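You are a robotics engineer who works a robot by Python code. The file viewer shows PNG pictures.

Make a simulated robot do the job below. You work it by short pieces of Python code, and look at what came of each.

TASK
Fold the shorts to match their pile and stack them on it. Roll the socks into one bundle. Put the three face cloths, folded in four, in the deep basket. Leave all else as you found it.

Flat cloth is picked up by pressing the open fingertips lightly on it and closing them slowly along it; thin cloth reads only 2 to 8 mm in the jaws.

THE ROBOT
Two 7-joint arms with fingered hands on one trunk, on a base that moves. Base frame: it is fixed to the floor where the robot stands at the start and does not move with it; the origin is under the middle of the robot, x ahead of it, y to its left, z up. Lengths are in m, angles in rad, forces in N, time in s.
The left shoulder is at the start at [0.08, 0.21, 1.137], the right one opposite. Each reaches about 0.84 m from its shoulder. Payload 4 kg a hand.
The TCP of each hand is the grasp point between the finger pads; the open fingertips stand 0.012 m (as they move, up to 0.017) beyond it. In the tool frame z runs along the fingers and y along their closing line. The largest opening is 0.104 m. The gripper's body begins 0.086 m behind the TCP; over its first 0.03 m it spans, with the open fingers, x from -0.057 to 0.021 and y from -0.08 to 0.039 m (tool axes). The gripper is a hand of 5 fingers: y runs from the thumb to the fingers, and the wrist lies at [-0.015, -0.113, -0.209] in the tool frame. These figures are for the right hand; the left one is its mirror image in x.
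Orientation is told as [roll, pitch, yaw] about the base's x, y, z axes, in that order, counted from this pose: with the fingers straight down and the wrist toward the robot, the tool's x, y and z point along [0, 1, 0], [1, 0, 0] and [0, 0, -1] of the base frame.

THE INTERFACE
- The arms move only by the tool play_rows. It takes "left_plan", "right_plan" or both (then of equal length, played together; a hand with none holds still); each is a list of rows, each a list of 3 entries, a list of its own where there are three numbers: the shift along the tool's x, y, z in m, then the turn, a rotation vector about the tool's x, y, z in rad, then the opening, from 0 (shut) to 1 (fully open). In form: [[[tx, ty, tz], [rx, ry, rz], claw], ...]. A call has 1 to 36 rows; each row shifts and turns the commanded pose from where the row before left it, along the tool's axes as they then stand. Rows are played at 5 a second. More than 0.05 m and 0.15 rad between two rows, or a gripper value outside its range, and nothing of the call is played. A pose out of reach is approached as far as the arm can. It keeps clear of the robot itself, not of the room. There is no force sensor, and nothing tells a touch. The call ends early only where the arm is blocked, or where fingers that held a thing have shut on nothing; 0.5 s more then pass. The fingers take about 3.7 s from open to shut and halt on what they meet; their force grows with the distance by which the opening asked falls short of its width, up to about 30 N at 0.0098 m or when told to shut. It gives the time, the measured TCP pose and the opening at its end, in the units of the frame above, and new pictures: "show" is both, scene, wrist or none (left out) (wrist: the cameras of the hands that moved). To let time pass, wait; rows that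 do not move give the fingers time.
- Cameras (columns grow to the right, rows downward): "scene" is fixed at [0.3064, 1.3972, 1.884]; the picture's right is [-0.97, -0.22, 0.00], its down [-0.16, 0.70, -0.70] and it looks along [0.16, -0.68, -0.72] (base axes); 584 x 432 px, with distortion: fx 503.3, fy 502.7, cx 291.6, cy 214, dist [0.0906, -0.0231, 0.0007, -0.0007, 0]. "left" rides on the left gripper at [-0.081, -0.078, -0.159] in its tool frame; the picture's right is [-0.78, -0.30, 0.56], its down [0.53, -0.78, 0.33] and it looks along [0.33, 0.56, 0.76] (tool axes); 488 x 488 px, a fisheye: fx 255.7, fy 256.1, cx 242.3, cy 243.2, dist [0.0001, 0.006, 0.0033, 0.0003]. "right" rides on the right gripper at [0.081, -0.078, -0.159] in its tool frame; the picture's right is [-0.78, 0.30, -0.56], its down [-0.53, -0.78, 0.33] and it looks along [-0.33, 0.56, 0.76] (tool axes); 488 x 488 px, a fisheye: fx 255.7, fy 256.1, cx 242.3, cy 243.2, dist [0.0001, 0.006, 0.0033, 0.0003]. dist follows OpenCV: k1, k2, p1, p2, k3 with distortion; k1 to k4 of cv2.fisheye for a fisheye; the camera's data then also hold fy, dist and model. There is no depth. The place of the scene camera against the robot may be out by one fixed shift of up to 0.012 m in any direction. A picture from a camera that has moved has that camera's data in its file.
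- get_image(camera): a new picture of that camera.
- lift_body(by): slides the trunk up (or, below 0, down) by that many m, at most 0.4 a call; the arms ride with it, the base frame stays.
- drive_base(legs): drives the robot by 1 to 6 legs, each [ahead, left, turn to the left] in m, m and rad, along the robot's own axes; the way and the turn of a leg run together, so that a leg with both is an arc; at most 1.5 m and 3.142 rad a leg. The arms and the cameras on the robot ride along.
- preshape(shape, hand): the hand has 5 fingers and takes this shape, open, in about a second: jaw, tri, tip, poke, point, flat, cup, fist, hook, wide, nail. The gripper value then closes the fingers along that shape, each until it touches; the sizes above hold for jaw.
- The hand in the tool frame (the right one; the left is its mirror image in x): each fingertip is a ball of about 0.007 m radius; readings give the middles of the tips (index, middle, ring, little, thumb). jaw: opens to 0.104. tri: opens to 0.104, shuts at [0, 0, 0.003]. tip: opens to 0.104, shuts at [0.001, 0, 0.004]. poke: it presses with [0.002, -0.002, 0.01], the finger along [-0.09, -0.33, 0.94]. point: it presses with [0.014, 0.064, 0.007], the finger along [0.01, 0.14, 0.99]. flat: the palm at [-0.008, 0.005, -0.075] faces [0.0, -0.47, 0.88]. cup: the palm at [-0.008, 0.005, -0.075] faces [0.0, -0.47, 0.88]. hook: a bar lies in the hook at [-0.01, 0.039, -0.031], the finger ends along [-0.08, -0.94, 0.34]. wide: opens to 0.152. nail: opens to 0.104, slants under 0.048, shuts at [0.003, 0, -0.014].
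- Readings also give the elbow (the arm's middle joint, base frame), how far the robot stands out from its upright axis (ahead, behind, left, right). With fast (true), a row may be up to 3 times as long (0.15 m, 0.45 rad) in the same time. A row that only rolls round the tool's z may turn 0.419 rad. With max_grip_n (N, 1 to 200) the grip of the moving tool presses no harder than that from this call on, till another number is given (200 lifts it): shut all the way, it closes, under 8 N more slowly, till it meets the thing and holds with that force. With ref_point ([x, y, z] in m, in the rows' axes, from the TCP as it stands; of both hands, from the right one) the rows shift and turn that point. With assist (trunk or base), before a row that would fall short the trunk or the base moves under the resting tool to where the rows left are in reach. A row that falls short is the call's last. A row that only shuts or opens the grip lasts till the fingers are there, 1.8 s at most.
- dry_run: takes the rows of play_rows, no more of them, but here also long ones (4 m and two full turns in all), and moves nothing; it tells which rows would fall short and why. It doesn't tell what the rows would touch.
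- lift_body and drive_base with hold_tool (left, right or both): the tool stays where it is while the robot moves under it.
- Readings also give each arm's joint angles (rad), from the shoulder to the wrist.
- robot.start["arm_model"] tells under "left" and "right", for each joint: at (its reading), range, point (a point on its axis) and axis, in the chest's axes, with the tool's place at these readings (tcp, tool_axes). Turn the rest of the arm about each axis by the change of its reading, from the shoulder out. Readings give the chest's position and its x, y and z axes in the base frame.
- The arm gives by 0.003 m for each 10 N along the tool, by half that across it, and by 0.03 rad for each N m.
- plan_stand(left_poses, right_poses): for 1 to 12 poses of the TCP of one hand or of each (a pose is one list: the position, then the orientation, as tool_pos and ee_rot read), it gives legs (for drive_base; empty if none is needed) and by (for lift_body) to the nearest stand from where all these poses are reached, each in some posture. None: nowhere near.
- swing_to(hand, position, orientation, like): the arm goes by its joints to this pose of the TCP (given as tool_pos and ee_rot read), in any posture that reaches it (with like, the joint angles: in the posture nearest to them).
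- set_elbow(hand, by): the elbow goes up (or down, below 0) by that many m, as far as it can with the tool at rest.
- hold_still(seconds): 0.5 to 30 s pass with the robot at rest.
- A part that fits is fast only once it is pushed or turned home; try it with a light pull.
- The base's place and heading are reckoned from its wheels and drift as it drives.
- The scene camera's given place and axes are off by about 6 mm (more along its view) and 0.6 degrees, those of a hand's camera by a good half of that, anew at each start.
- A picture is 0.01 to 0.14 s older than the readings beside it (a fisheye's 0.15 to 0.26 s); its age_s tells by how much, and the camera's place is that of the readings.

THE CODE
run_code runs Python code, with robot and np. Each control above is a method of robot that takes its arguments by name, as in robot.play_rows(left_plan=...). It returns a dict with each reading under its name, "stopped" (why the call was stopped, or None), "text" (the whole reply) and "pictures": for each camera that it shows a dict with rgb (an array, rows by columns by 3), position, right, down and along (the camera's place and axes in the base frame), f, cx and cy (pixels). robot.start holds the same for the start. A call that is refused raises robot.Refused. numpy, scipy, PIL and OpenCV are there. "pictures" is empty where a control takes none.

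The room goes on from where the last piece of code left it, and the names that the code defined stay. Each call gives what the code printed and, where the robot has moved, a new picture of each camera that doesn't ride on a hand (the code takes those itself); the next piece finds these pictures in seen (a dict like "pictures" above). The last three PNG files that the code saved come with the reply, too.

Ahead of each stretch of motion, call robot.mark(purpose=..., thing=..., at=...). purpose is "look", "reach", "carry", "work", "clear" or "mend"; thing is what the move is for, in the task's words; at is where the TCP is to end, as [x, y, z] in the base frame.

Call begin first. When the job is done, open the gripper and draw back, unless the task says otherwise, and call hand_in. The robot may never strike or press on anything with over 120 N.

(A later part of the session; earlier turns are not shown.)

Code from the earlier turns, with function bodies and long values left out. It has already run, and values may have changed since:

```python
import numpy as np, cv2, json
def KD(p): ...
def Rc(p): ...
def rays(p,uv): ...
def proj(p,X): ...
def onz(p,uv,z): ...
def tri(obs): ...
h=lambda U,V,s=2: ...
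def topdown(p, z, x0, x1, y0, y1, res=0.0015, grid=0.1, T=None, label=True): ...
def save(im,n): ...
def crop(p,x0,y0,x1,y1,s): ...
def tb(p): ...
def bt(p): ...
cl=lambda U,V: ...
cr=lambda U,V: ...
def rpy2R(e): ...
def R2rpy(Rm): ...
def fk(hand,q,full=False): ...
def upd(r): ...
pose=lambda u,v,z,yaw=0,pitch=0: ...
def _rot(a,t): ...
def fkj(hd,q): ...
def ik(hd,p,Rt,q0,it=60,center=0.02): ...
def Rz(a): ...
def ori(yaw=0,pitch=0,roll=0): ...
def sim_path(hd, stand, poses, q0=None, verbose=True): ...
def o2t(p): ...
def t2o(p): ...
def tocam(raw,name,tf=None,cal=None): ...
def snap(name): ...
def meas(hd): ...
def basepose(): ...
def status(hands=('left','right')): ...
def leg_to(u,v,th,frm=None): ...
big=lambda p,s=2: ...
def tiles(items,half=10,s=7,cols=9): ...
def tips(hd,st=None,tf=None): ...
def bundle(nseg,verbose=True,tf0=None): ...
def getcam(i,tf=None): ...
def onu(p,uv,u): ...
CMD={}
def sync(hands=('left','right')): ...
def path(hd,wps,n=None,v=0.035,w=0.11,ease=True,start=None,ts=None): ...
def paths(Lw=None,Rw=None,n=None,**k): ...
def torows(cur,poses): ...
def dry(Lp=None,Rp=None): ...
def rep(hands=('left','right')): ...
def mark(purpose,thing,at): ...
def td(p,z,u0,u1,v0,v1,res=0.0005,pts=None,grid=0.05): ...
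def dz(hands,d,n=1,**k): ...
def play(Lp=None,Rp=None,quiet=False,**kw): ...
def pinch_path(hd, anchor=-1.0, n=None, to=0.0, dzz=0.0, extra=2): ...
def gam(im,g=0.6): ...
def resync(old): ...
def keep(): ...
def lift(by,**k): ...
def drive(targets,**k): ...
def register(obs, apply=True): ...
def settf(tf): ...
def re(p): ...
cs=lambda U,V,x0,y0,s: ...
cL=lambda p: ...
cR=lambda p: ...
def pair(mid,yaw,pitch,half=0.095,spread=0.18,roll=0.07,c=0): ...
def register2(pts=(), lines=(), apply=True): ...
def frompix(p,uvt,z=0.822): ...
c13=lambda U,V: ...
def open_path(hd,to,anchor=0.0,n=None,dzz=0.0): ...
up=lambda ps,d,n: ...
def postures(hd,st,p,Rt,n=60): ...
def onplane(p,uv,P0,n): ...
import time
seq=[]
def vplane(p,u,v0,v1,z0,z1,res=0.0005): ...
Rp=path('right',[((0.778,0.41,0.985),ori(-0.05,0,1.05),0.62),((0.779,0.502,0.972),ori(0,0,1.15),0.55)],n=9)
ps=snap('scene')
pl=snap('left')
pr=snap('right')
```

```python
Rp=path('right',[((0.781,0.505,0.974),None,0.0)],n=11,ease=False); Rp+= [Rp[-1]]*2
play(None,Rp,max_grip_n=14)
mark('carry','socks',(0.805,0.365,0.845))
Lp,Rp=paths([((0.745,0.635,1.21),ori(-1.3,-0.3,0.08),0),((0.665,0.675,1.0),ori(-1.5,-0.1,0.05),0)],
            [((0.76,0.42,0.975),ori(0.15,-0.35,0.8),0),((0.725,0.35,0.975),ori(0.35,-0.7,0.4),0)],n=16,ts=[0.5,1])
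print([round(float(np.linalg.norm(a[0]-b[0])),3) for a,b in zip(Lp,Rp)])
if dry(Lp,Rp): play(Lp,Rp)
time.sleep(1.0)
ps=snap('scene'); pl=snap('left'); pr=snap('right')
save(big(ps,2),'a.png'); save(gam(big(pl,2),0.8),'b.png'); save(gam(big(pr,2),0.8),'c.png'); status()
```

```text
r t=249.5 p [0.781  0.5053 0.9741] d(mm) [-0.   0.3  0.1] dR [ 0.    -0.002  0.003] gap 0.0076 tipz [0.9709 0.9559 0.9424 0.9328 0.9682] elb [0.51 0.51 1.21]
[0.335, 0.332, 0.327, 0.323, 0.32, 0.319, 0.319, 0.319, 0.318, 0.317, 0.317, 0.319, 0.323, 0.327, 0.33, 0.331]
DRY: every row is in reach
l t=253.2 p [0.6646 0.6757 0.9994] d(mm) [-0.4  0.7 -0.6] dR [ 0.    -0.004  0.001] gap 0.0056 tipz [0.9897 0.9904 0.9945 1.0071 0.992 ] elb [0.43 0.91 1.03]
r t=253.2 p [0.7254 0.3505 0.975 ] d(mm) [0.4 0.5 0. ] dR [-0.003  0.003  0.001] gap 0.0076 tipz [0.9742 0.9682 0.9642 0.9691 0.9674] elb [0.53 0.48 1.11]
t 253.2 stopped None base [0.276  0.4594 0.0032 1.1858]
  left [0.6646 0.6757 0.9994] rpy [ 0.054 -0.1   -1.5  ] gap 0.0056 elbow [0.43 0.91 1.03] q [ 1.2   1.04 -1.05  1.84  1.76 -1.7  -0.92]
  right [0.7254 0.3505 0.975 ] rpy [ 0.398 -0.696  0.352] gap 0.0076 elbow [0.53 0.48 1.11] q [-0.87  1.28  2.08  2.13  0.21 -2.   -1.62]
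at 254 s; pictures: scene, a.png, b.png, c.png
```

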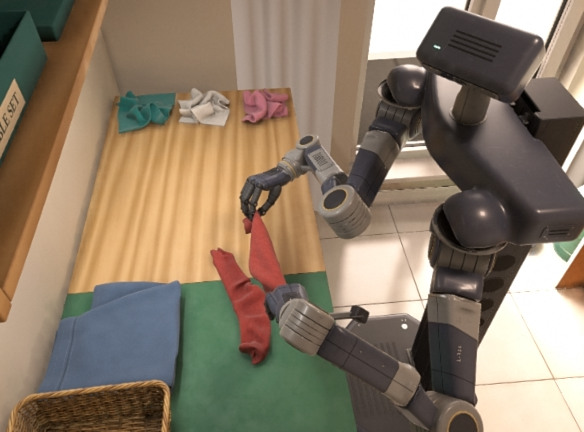

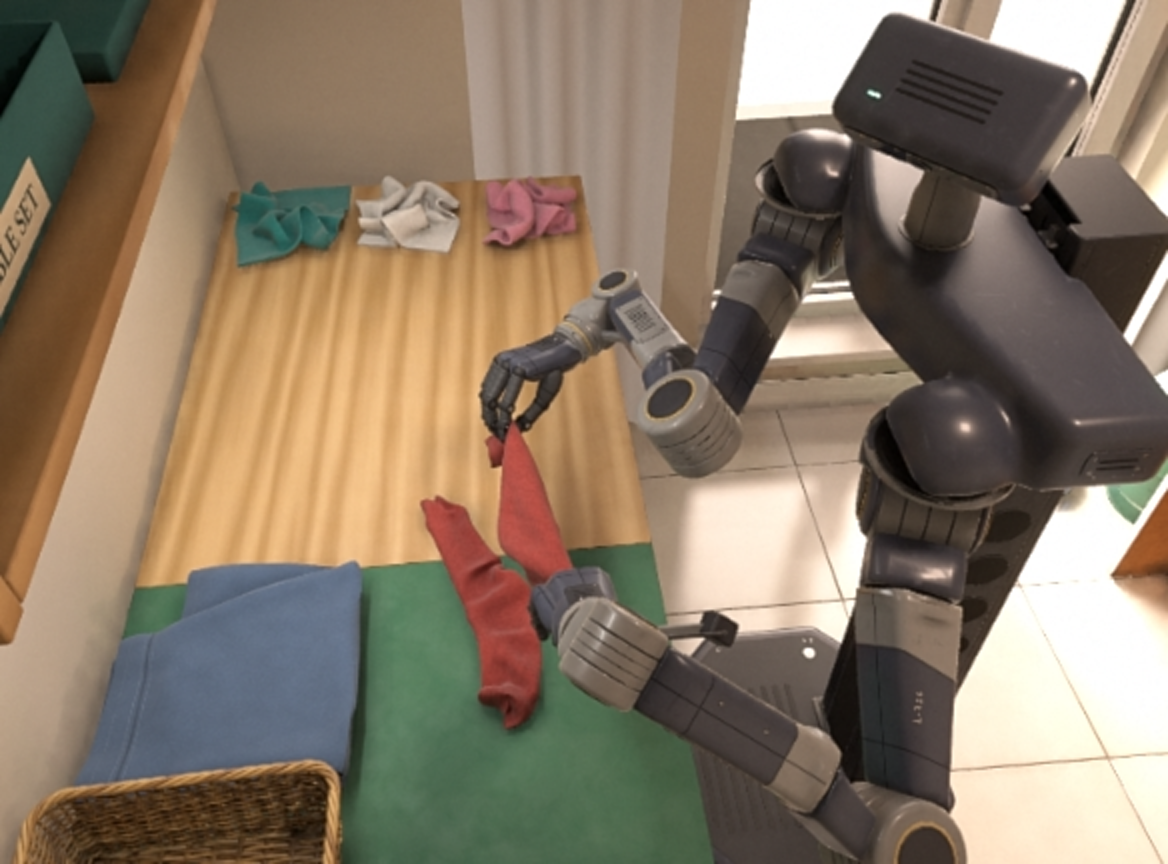

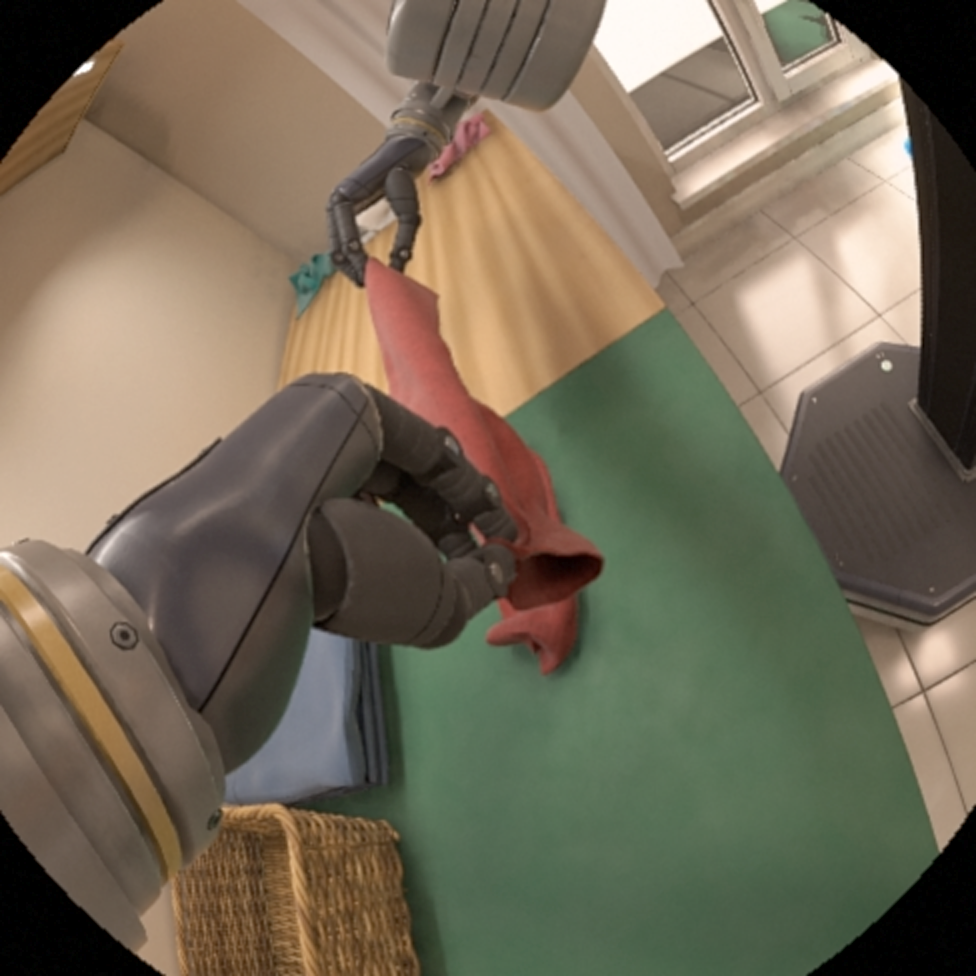

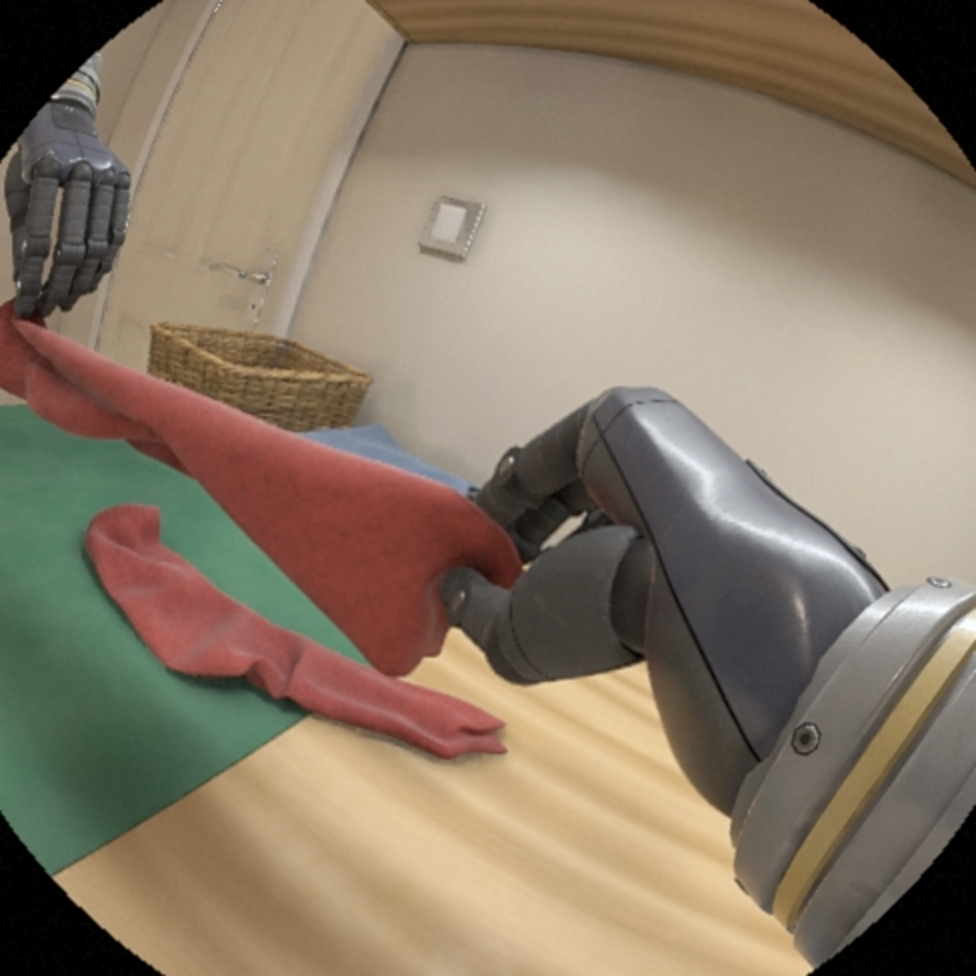

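```python
save(gam(crop(ps,200,190,320,370,6),0.6),'a.png'); save(gam(crop(pl,160,110,320,350,5),0.6),'b.png'); save(gam(crop(pr,0,140,280,390,4),0.6),'c.png')
print(tri([(pl,h(438,296)),(pr,h(392,675))]))
```

```text
(array([0.7061, 0.3584, 0.9339]), [0.001, 0.001])
at 254 s; pictures: a.png, b.png, c.png
```

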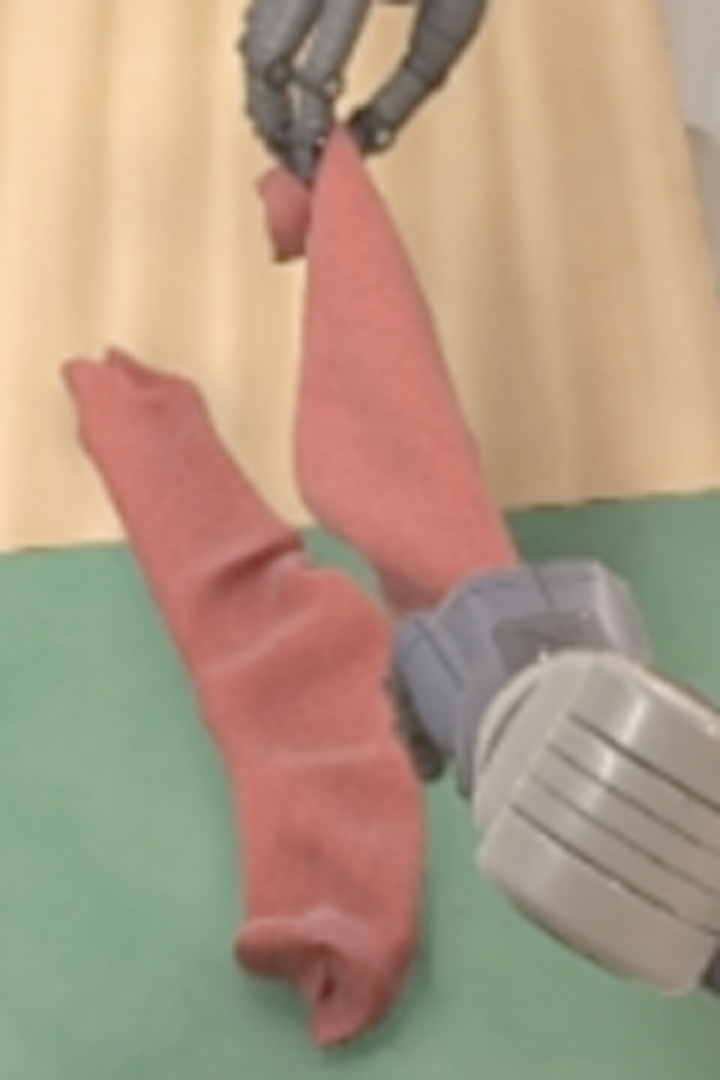

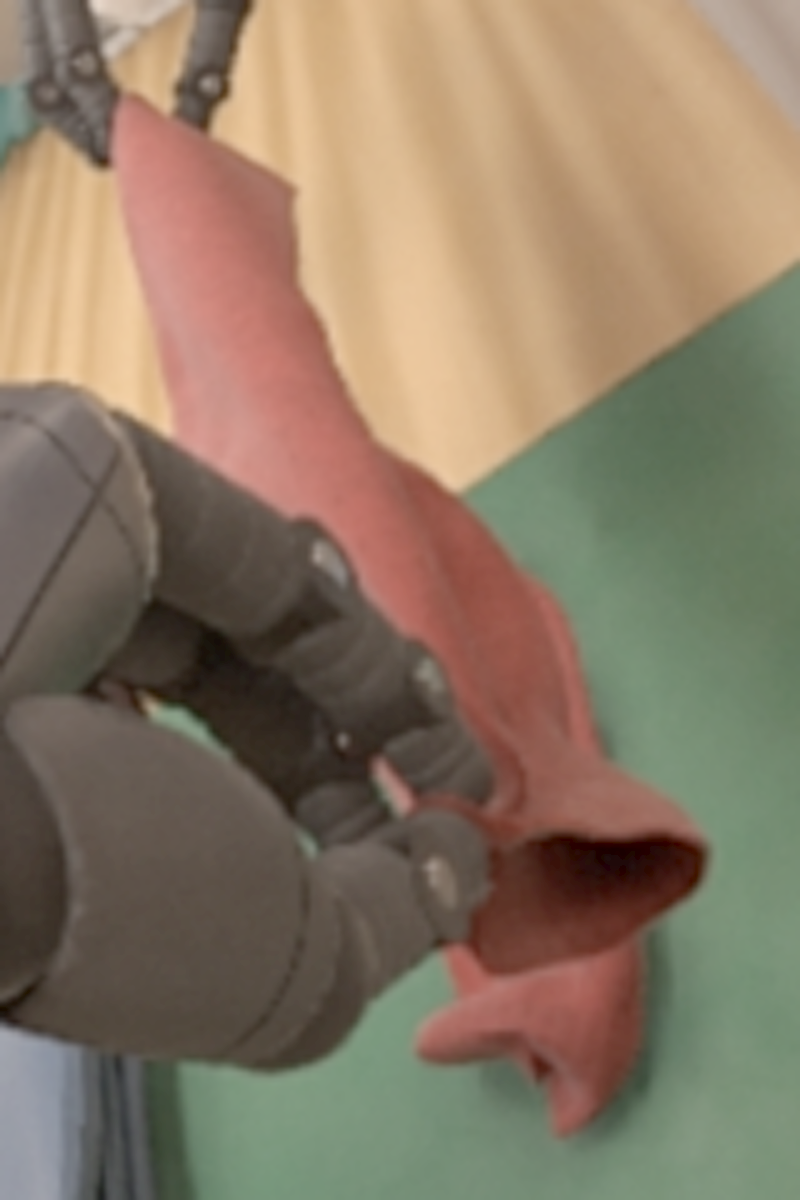

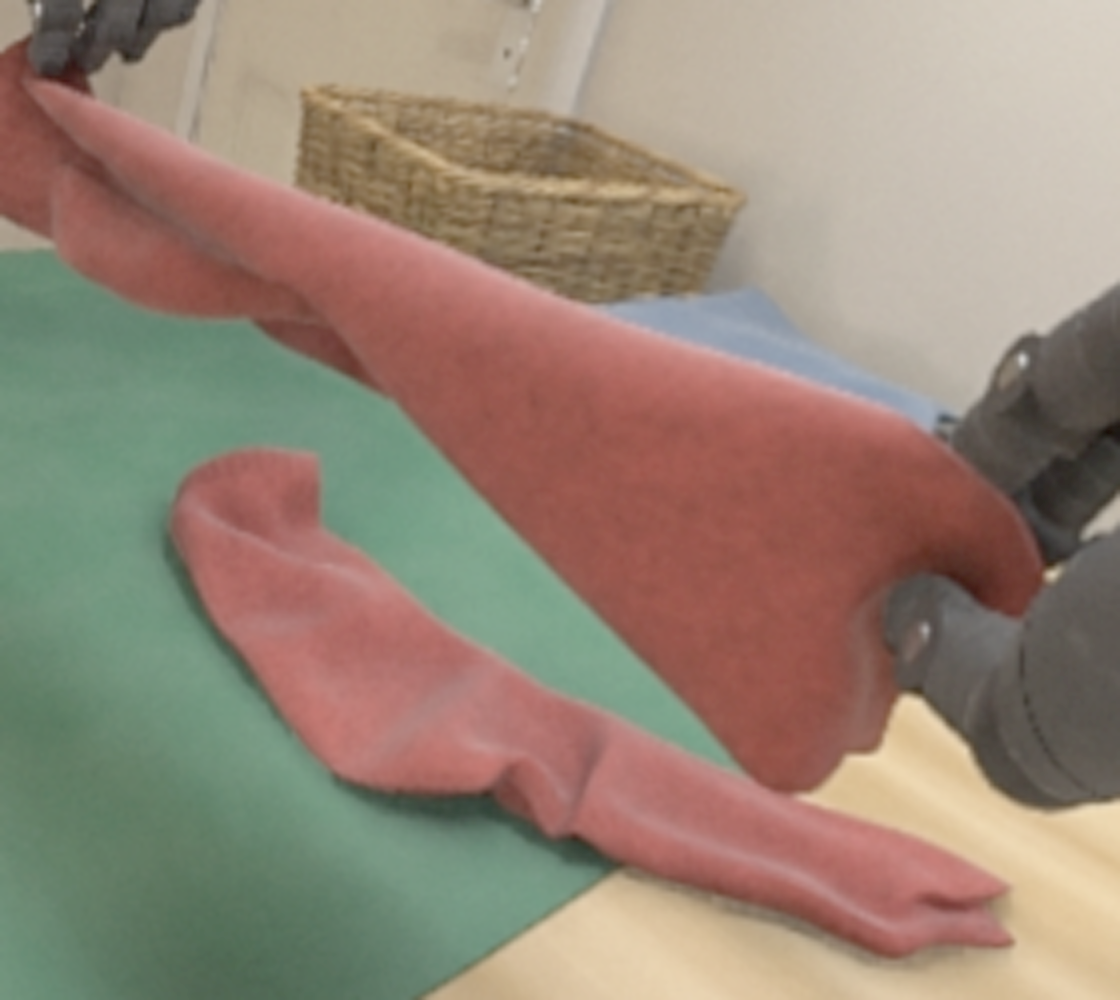

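```python
Lp,Rp=paths([((0.705,0.68,0.90),ori(-1.5,-0.05,0.03),0),((0.738,0.685,0.866),ori(-1.5,0,0),0),((0.76,0.685,0.843),ori(-1.5,0,0),0)],
            [((0.755,0.355,0.895),ori(0.3,-0.2,0.2),0),((0.785,0.36,0.865),ori(0.3,0.05,0.1),0),((0.806,0.363,0.845),ori(0.3,0.2,0.0),0)],n=13,ts=[0.55,0.8,1])
if dry(Lp,Rp): play(Lp,Rp)
ps=snap('scene'); pl=snap('left'); pr=snap('right')
save(gam(crop(ps,160,190,340,390,5),0.7),'a.png'); save(gam(big(pl,2),0.8),'b.png'); save(gam(big(pr,2),0.8),'c.png'); status()
```

```text
DRY: every row is in reach
l t=256.6 p [0.7603 0.6854 0.843 ] d(mm) [ 0.3  0.4 -0. ] dR [-0.002 -0.005  0.   ] gap 0.0056 tipz [0.8323 0.8326 0.8361 0.8478 0.8355] elb [0.48 0.88 1.01]
r t=256.6 p [0.8066 0.3628 0.845 ] d(mm) [ 0.6 -0.2 -0. ] dR [-0.001  0.002  0.001] gap 0.0079 tipz [0.8326 0.8344 0.837  0.8481 0.838 ] elb [0.5  0.5  1.11]
t 256.6 stopped None base [0.276  0.4594 0.0032 1.186 ]
  left [0.7603 0.6854 0.843 ] rpy [ 0.005 -0.002 -1.5  ] gap 0.0056 elbow [0.48 0.88 1.01] q [ 0.96  0.95 -1.23  1.32  1.5  -1.49 -1.28]
  right [0.8066 0.3628 0.845 ] rpy [0.    0.202 0.301] gap 0.0079 elbow [0.5  0.5  1.11] q [-0.98  1.3   1.69  1.51 -0.94 -1.16 -0.96]
at 257 s; pictures: scene, a.png, b.png, c.png
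```

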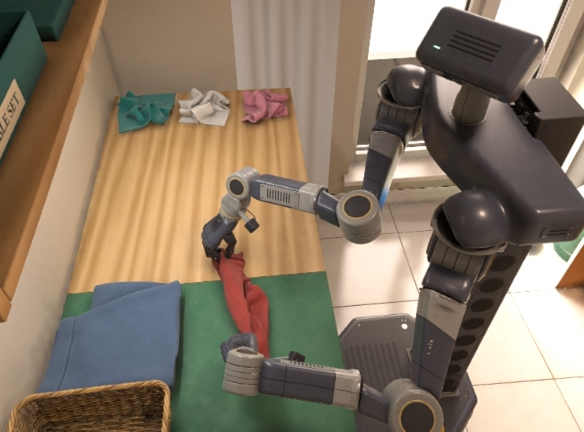

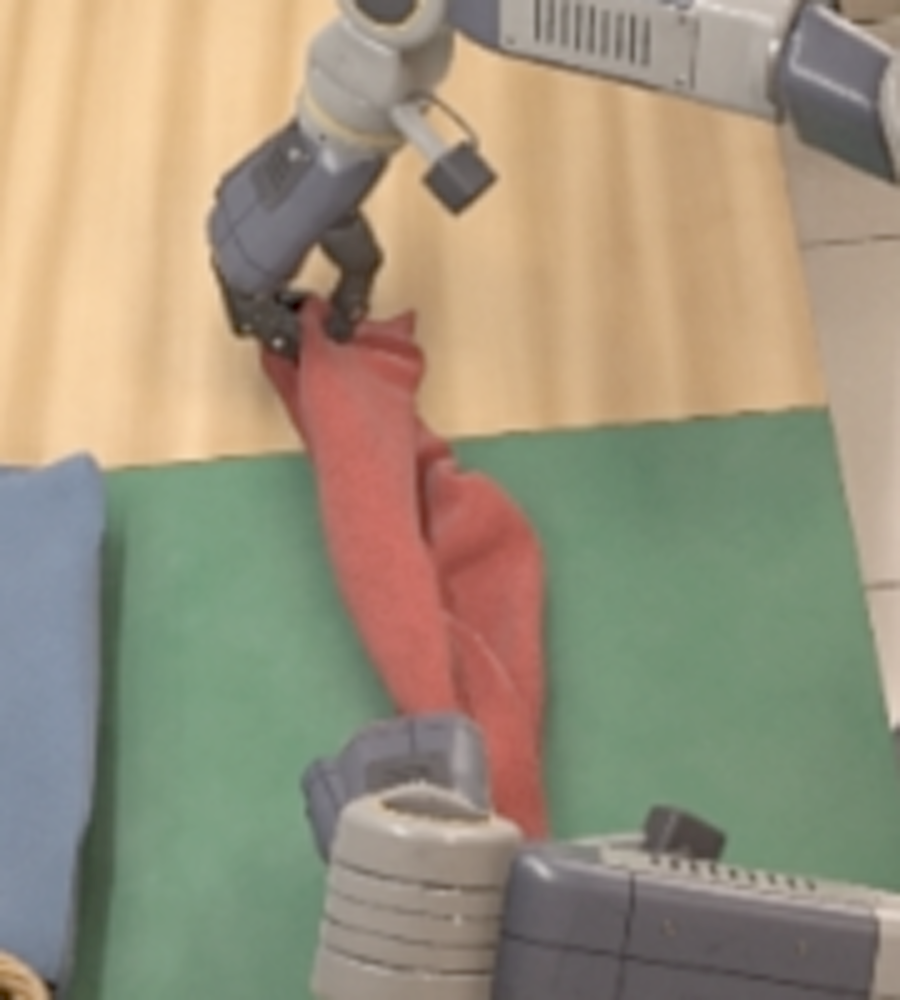

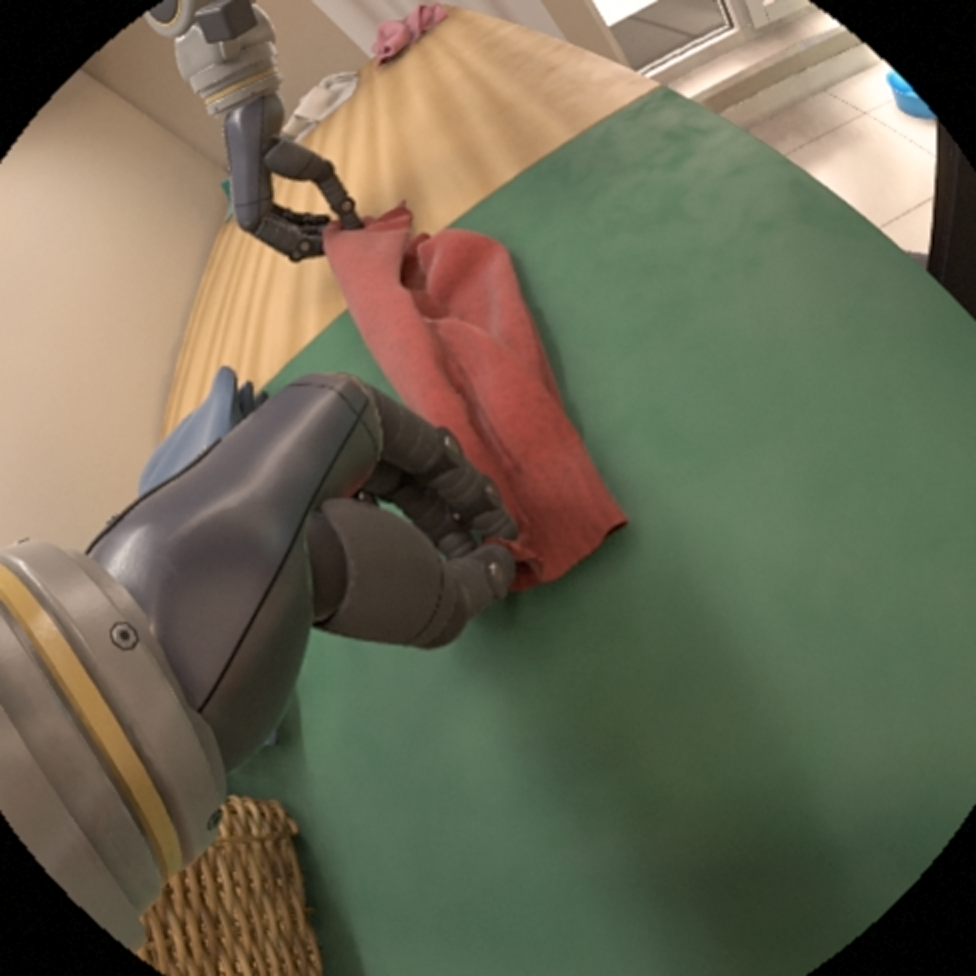

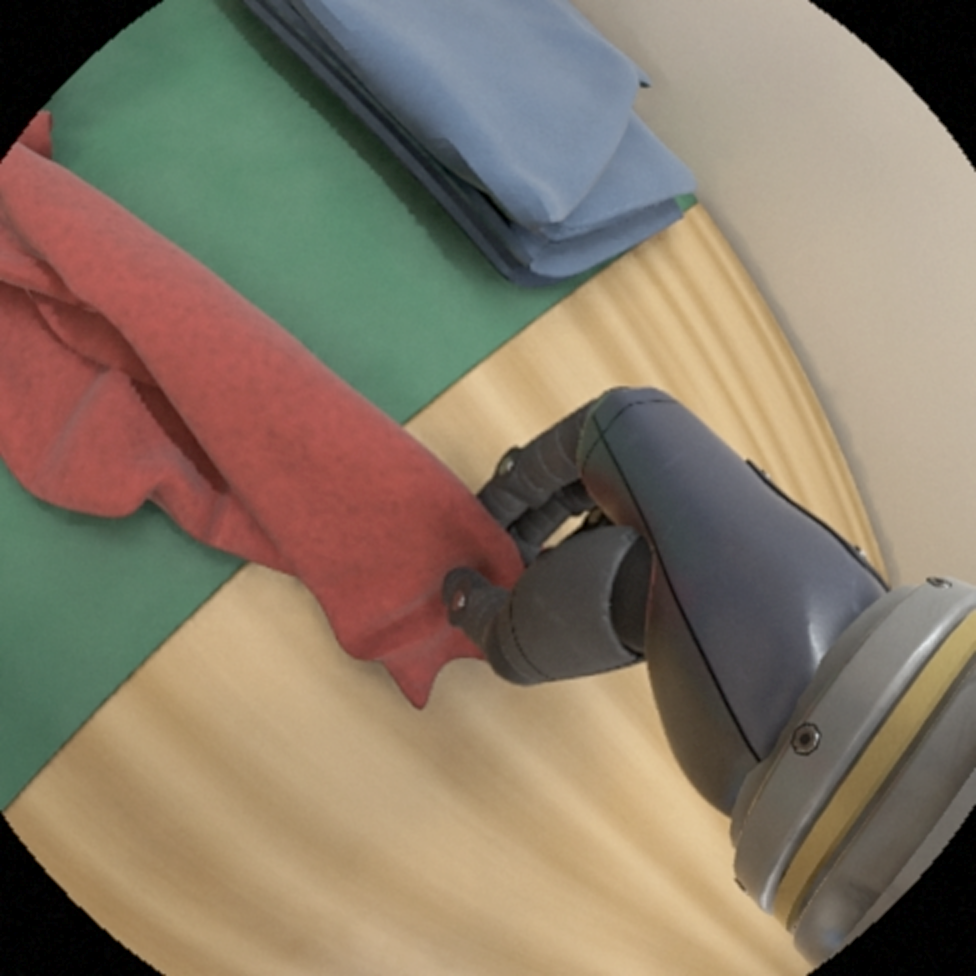

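```python
mark('clear','socks',(0.82,0.36,0.89))
Rp=path('right',[((0.818,0.361,0.843),ori(0.3,0.25,0),0)],n=2,ease=False); Lp=path('left',[((0.762,0.686,0.840),None,0)],n=2,ease=False)
play(Lp,Rp,quiet=True)
Lp=open_path('left',0.35,anchor=1.0,n=7); Rp=open_path('right',0.35,anchor=-1.0,n=7)
play(Lp,Rp,quiet=True)
mark('reach','socks',(0.815,0.35,0.90))
Lp,Rp=paths([(CMD['left'][0]+[0,0.008,0.045],None,0.38),((0.775,0.56,0.925),ori(-1.45,-0.02,0),0.45),((0.805,0.385,0.915),ori(-1.35,0.0,0),0.55)],
            [(CMD['right'][0]+[0.004,-0.005,0.05],None,0.38),((0.80,0.22,0.94),ori(0.45,0.0,0),0.4),((0.78,0.12,0.95),ori(0.7,-0.25,0),0.4)],n=14,ts=[0.2,0.58,1])
if dry(Lp,Rp): play(Lp,Rp)
ps=snap('scene'); pl=snap('left'); pr=snap('right')
save(gam(crop(ps,160,190,340,390,5),0.7),'a.png'); save(gam(big(pl,2),0.8),'b.png'); save(gam(big(pr,2),0.8),'c.png'); status()
```

```text
DRY: every row is in reach
l t=263.4 p [0.805  0.3848 0.9147] d(mm) [ 0.  -0.2 -0.3] dR [-0.     0.002 -0.003] gap 0.0554 tipz [0.9042 0.9042 0.9075 0.9186 0.9048] elb [0.62 0.74 1.06]
r t=263.4 p [0.7809 0.1196 0.9491] d(mm) [ 0.9 -0.4 -0.9] dR [ 0.002  0.    -0.001] gap 0.0409 tipz [0.9449 0.9448 0.9487 0.9609 0.9329] elb [0.65 0.3  1.17]
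t 263.4 stopped None base [0.276  0.4594 0.0032 1.1857]
  left [0.805  0.3848 0.9147] rpy [-0.002  0.    -1.353] gap 0.0554 elbow [0.62 0.74 1.06] q [ 0.19  1.18 -1.2   1.2   1.36 -1.17 -0.5 ]
  right [0.7809 0.1196 0.9491] rpy [ 0.002 -0.251  0.698] gap 0.0409 elbow [0.65 0.3  1.17] q [-0.11  1.5   1.72  1.57 -0.74 -1.92 -2.08]
at 263 s; pictures: scene, a.png, b.png, c.png
```

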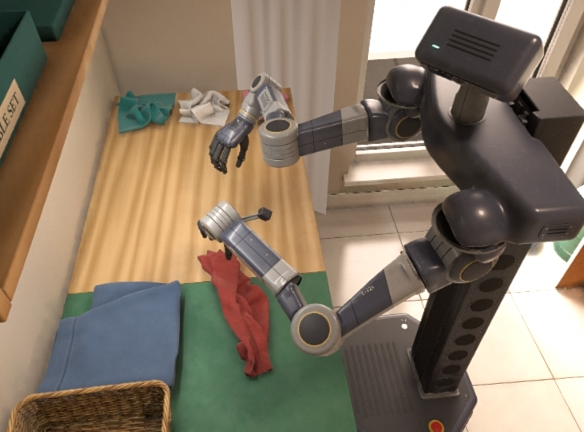

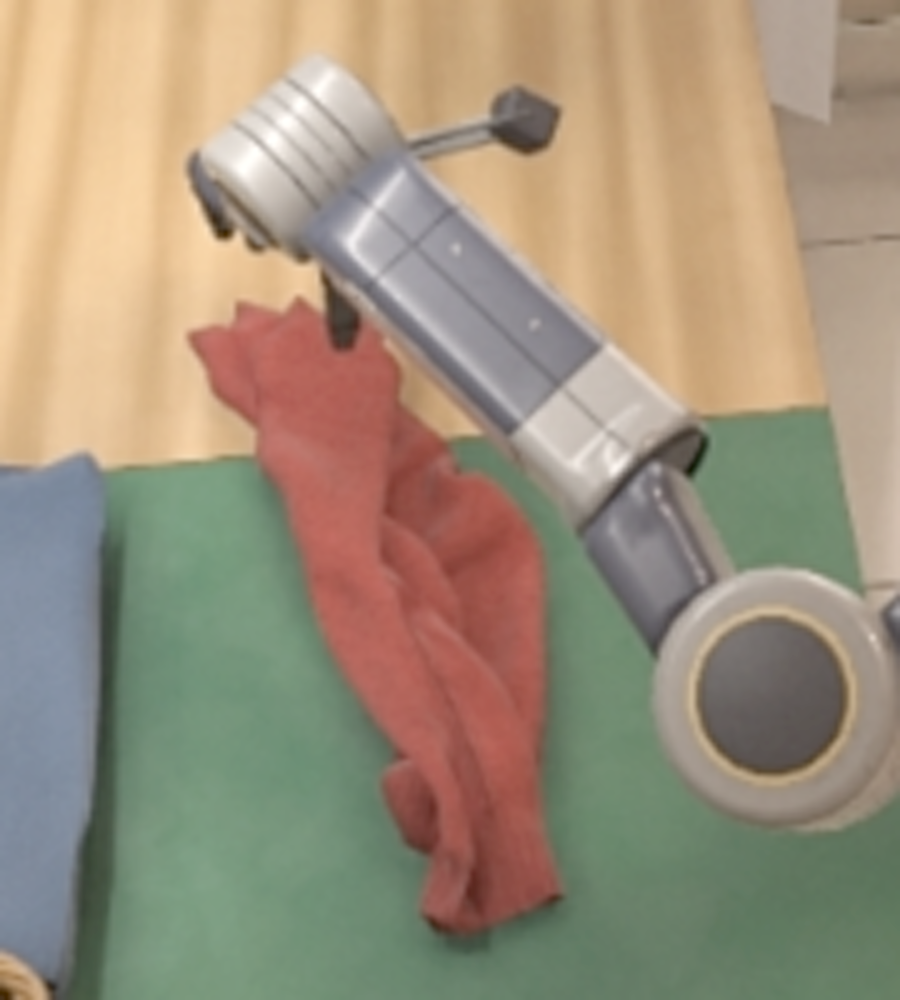

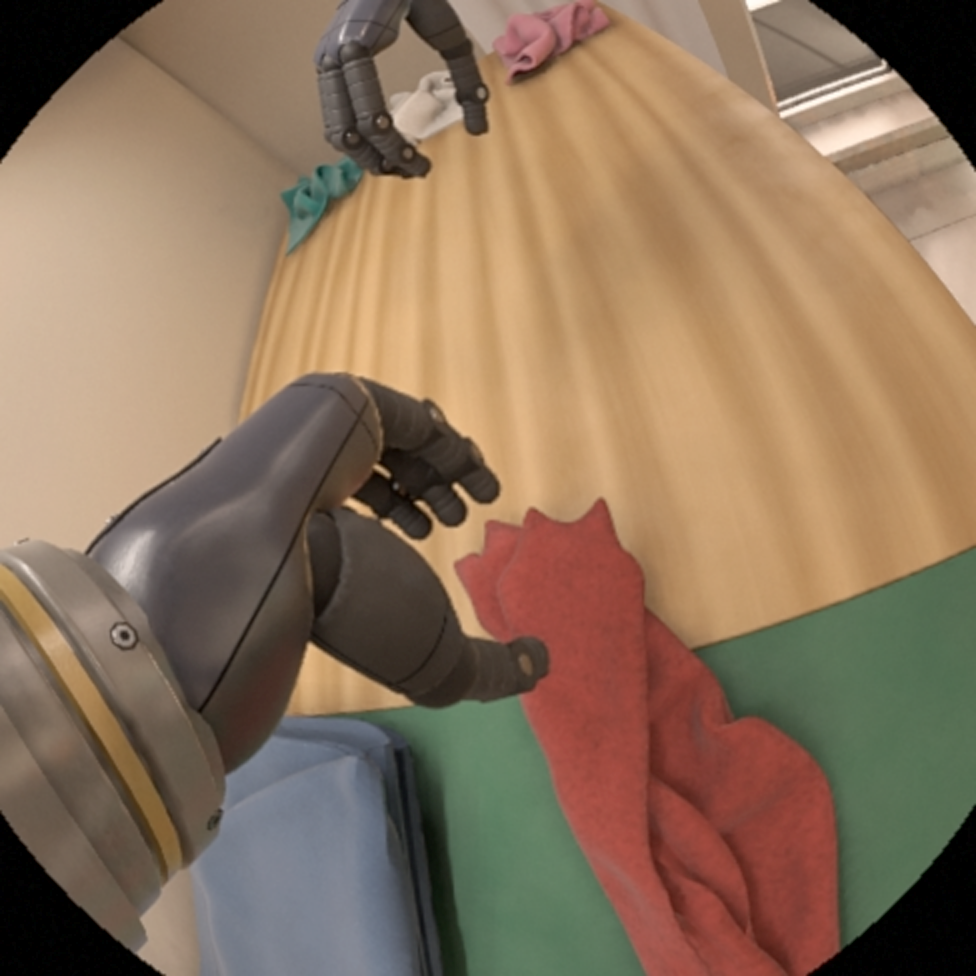

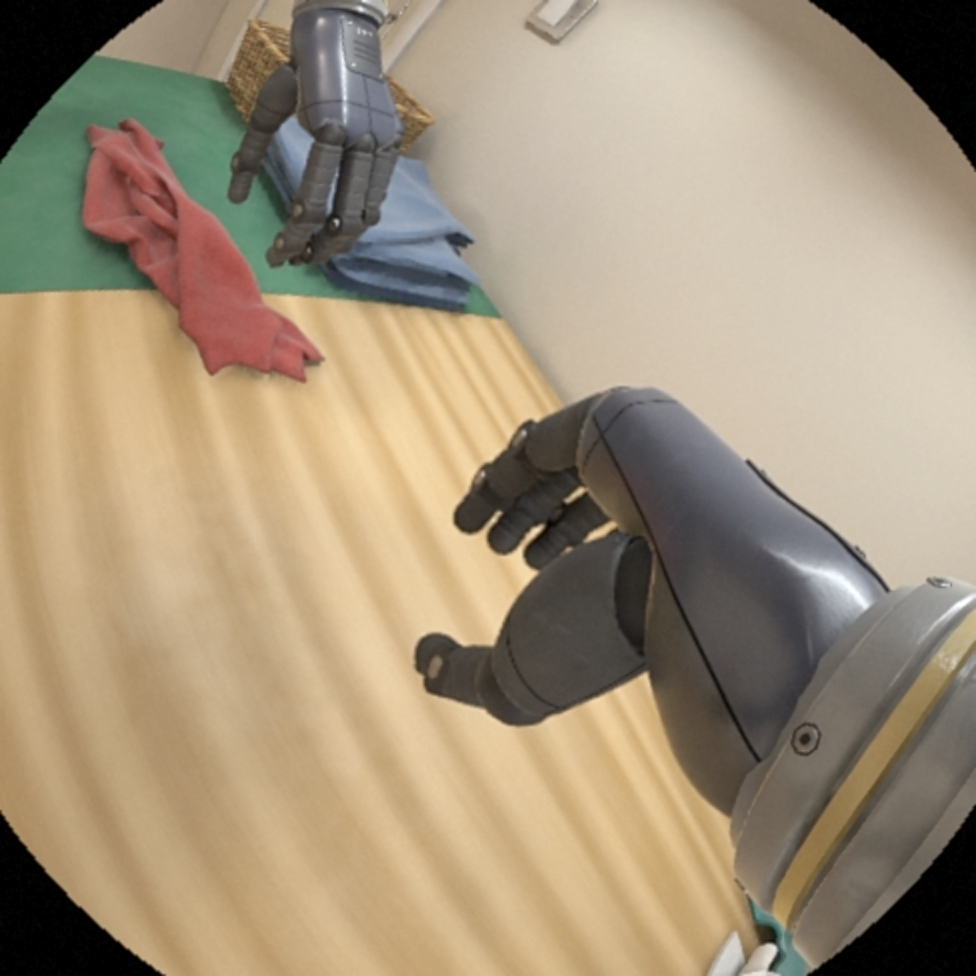

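```python
save(gam(np.vstack([td(pl,0.826,0.66,0.92,0.28,0.76,0.0005),td(ps,0.826,0.66,0.92,0.28,0.76,0.0005)]),0.7),'a.png')
save(gam(crop(pr,30,45,180,200,7),0.7),'b.png')
```

```text
at 263 s; pictures: a.png, b.png
```

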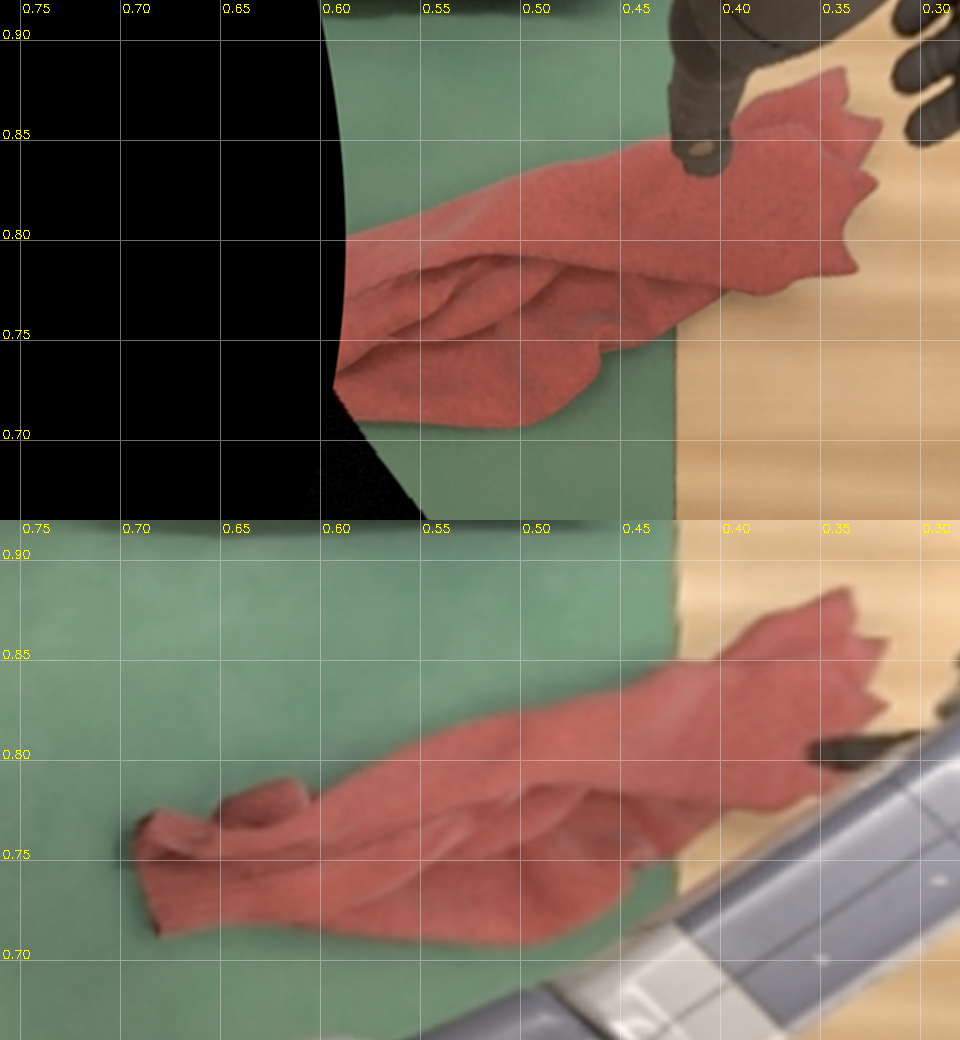

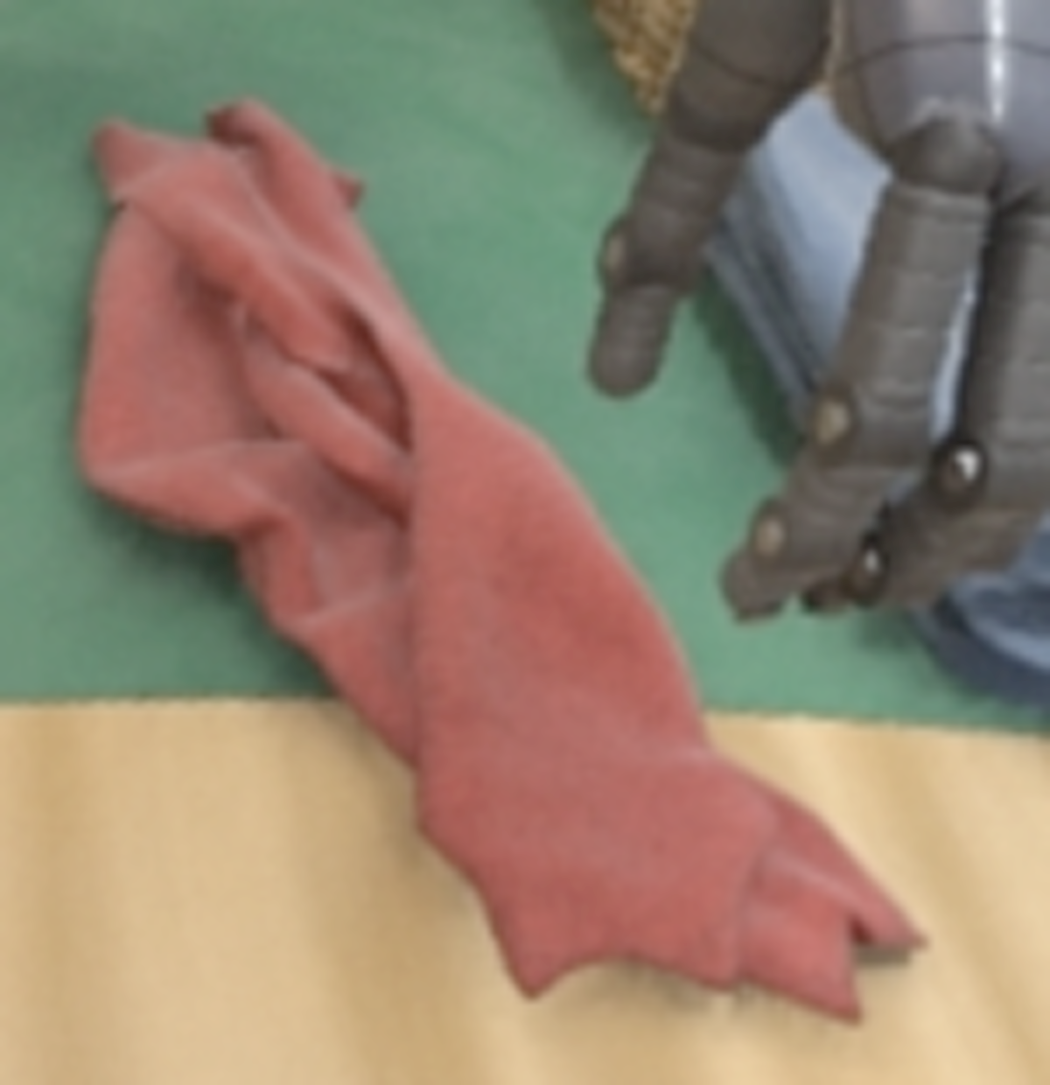

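```python
YA=-1.2; dA=np.array([-np.cos(YA),-np.sin(YA),0]); nA=np.array([dA[1],-dA[0],0])
sw=lambda s,w,z: dA*s+nA*w+np.array([0,0,z])
print(dA,nA,[ (round(float(np.array([*p,0])@dA),3),round(float(np.array([*p,0])@nA),3)) for p in [(0.86,0.318),(0.828,0.321),(0.886,0.337),(0.785,0.331)]])
mark('reach','socks',sw(0.010,0.898,0.831))
Lp=path('left',[(sw(0.012,0.898,0.87),ori(YA,0.04,0),0.55),(sw(0.010,0.898,0.8305),None,0.55)],n=6)
play(Lp,None); print(np.round(tips('left')@np.c_[dA,nA,[0,0,1]],3))
mark('work','socks',sw(0.09,0.898,0.85))
Lp=pinch_path('left',-0.35,n=13,dzz=-0.0005); play(Lp,None,max_grip_n=16)
ps=snap('scene'); pl=snap('left'); pr=snap('right')
save(gam(crop(pl,160,170,440,440,4),0.7),'a.png'); save(gam(crop(pr,30,45,230,245,5),0.7),'b.png')
```

```text
[-0.3624  0.932   0.    ] [0.932  0.3624 0.    ] [(-0.015, 0.917), (-0.001, 0.888), (-0.007, 0.948), (0.024, 0.852)]
l t=265.0 p [0.8335 0.3339 0.833 ] d(mm) [ 0.1 -0.8  2.5] dR [-0.005 -0.002  0.001] gap 0.0561 tipz [0.8213 0.821  0.8246 0.8356 0.8244] elb [0.62 0.68 1.05]
[[-0.025  0.892  0.828]
 [-0.024  0.909  0.828]
 [-0.027  0.927  0.832]
 [-0.03   0.941  0.843]
 [ 0.045  0.899  0.831]]
l t=271.2 p [0.8302 0.343  0.8317] d(mm) [ 0.2 -0.2  1.7] dR [-0.005 -0.002  0.001] gap 0.0106 tipz [0.8214 0.8207 0.8235 0.8362 0.8246] elb [0.62 0.69 1.04]
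at 271 s; pictures: scene, a.png, b.png
```

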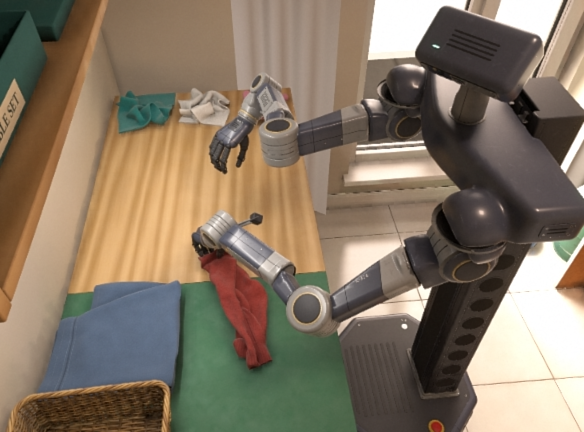

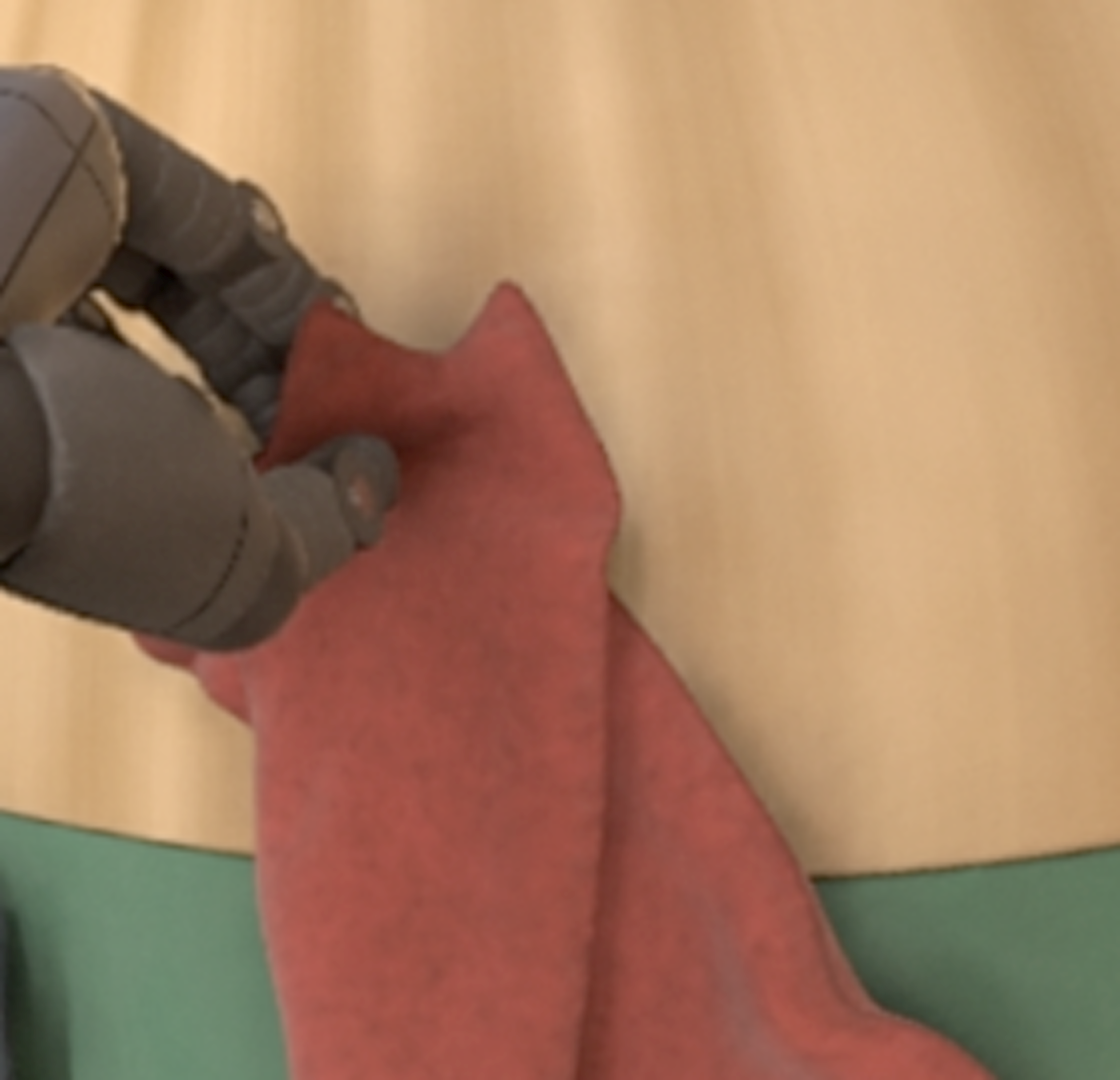

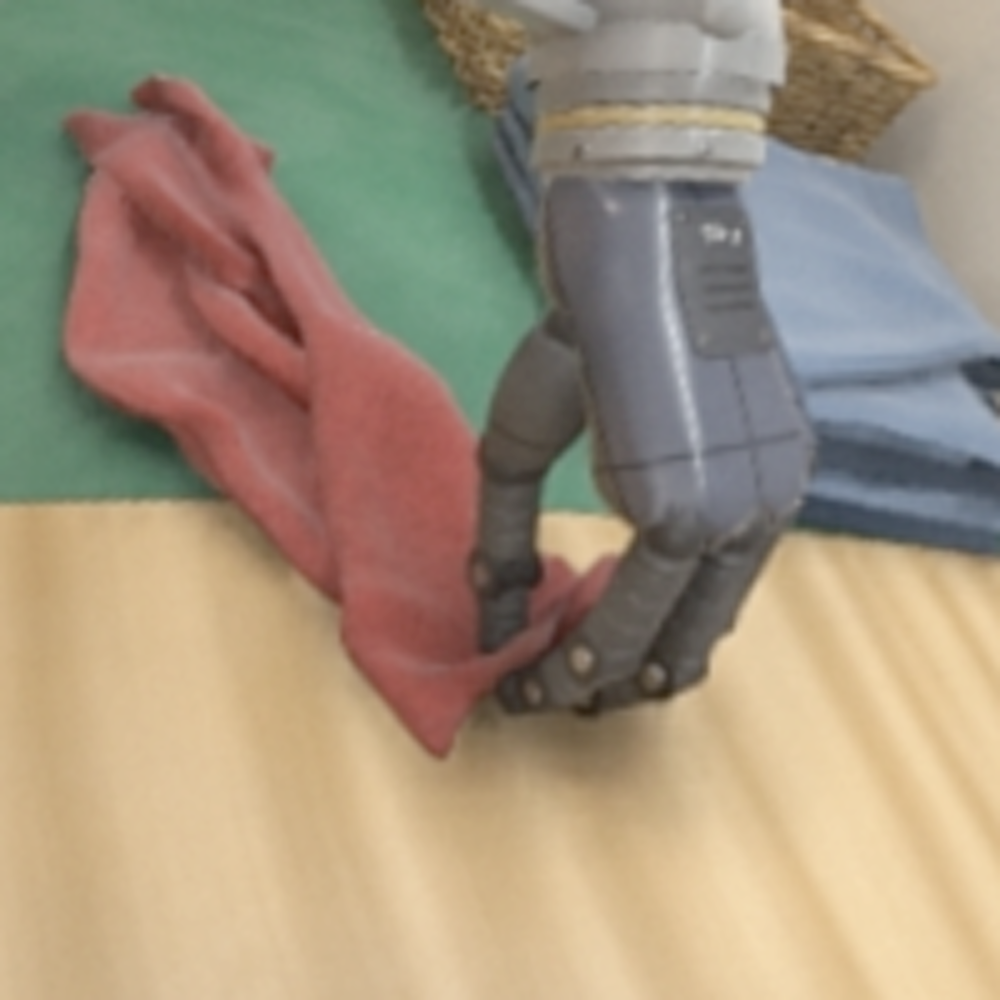

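```python
Lp=path('left',[(sw(0.028,0.898,0.852),ori(YA,-0.25,0),0),(sw(0.047,0.897,0.858),ori(YA,-0.55,0),0),(sw(0.064,0.896,0.85),ori(YA,-0.78,0),0)],n=9)
if dry(Lp,None): play(Lp,None)
ps=snap('scene'); pl=snap('left'); pr=snap('right')
save(gam(crop(pl,160,170,440,440,4),0.7),'a.png'); save(gam(crop(pr,30,25,230,225,5),0.7),'b.png'); save(gam(crop(ps,160,190,340,390,5),0.7),'c.png')
```

```text
DRY: every row is in reach
l t=273.4 p [0.8122 0.3849 0.8497] d(mm) [ 0.3  0.6 -0.3] dR [-0.004 -0.001  0.004] gap 0.0089 tipz [0.8472 0.8491 0.8465 0.8568 0.8399] elb [0.47 0.74 0.92]
at 273 s; pictures: scene, a.png, b.png, c.png
```

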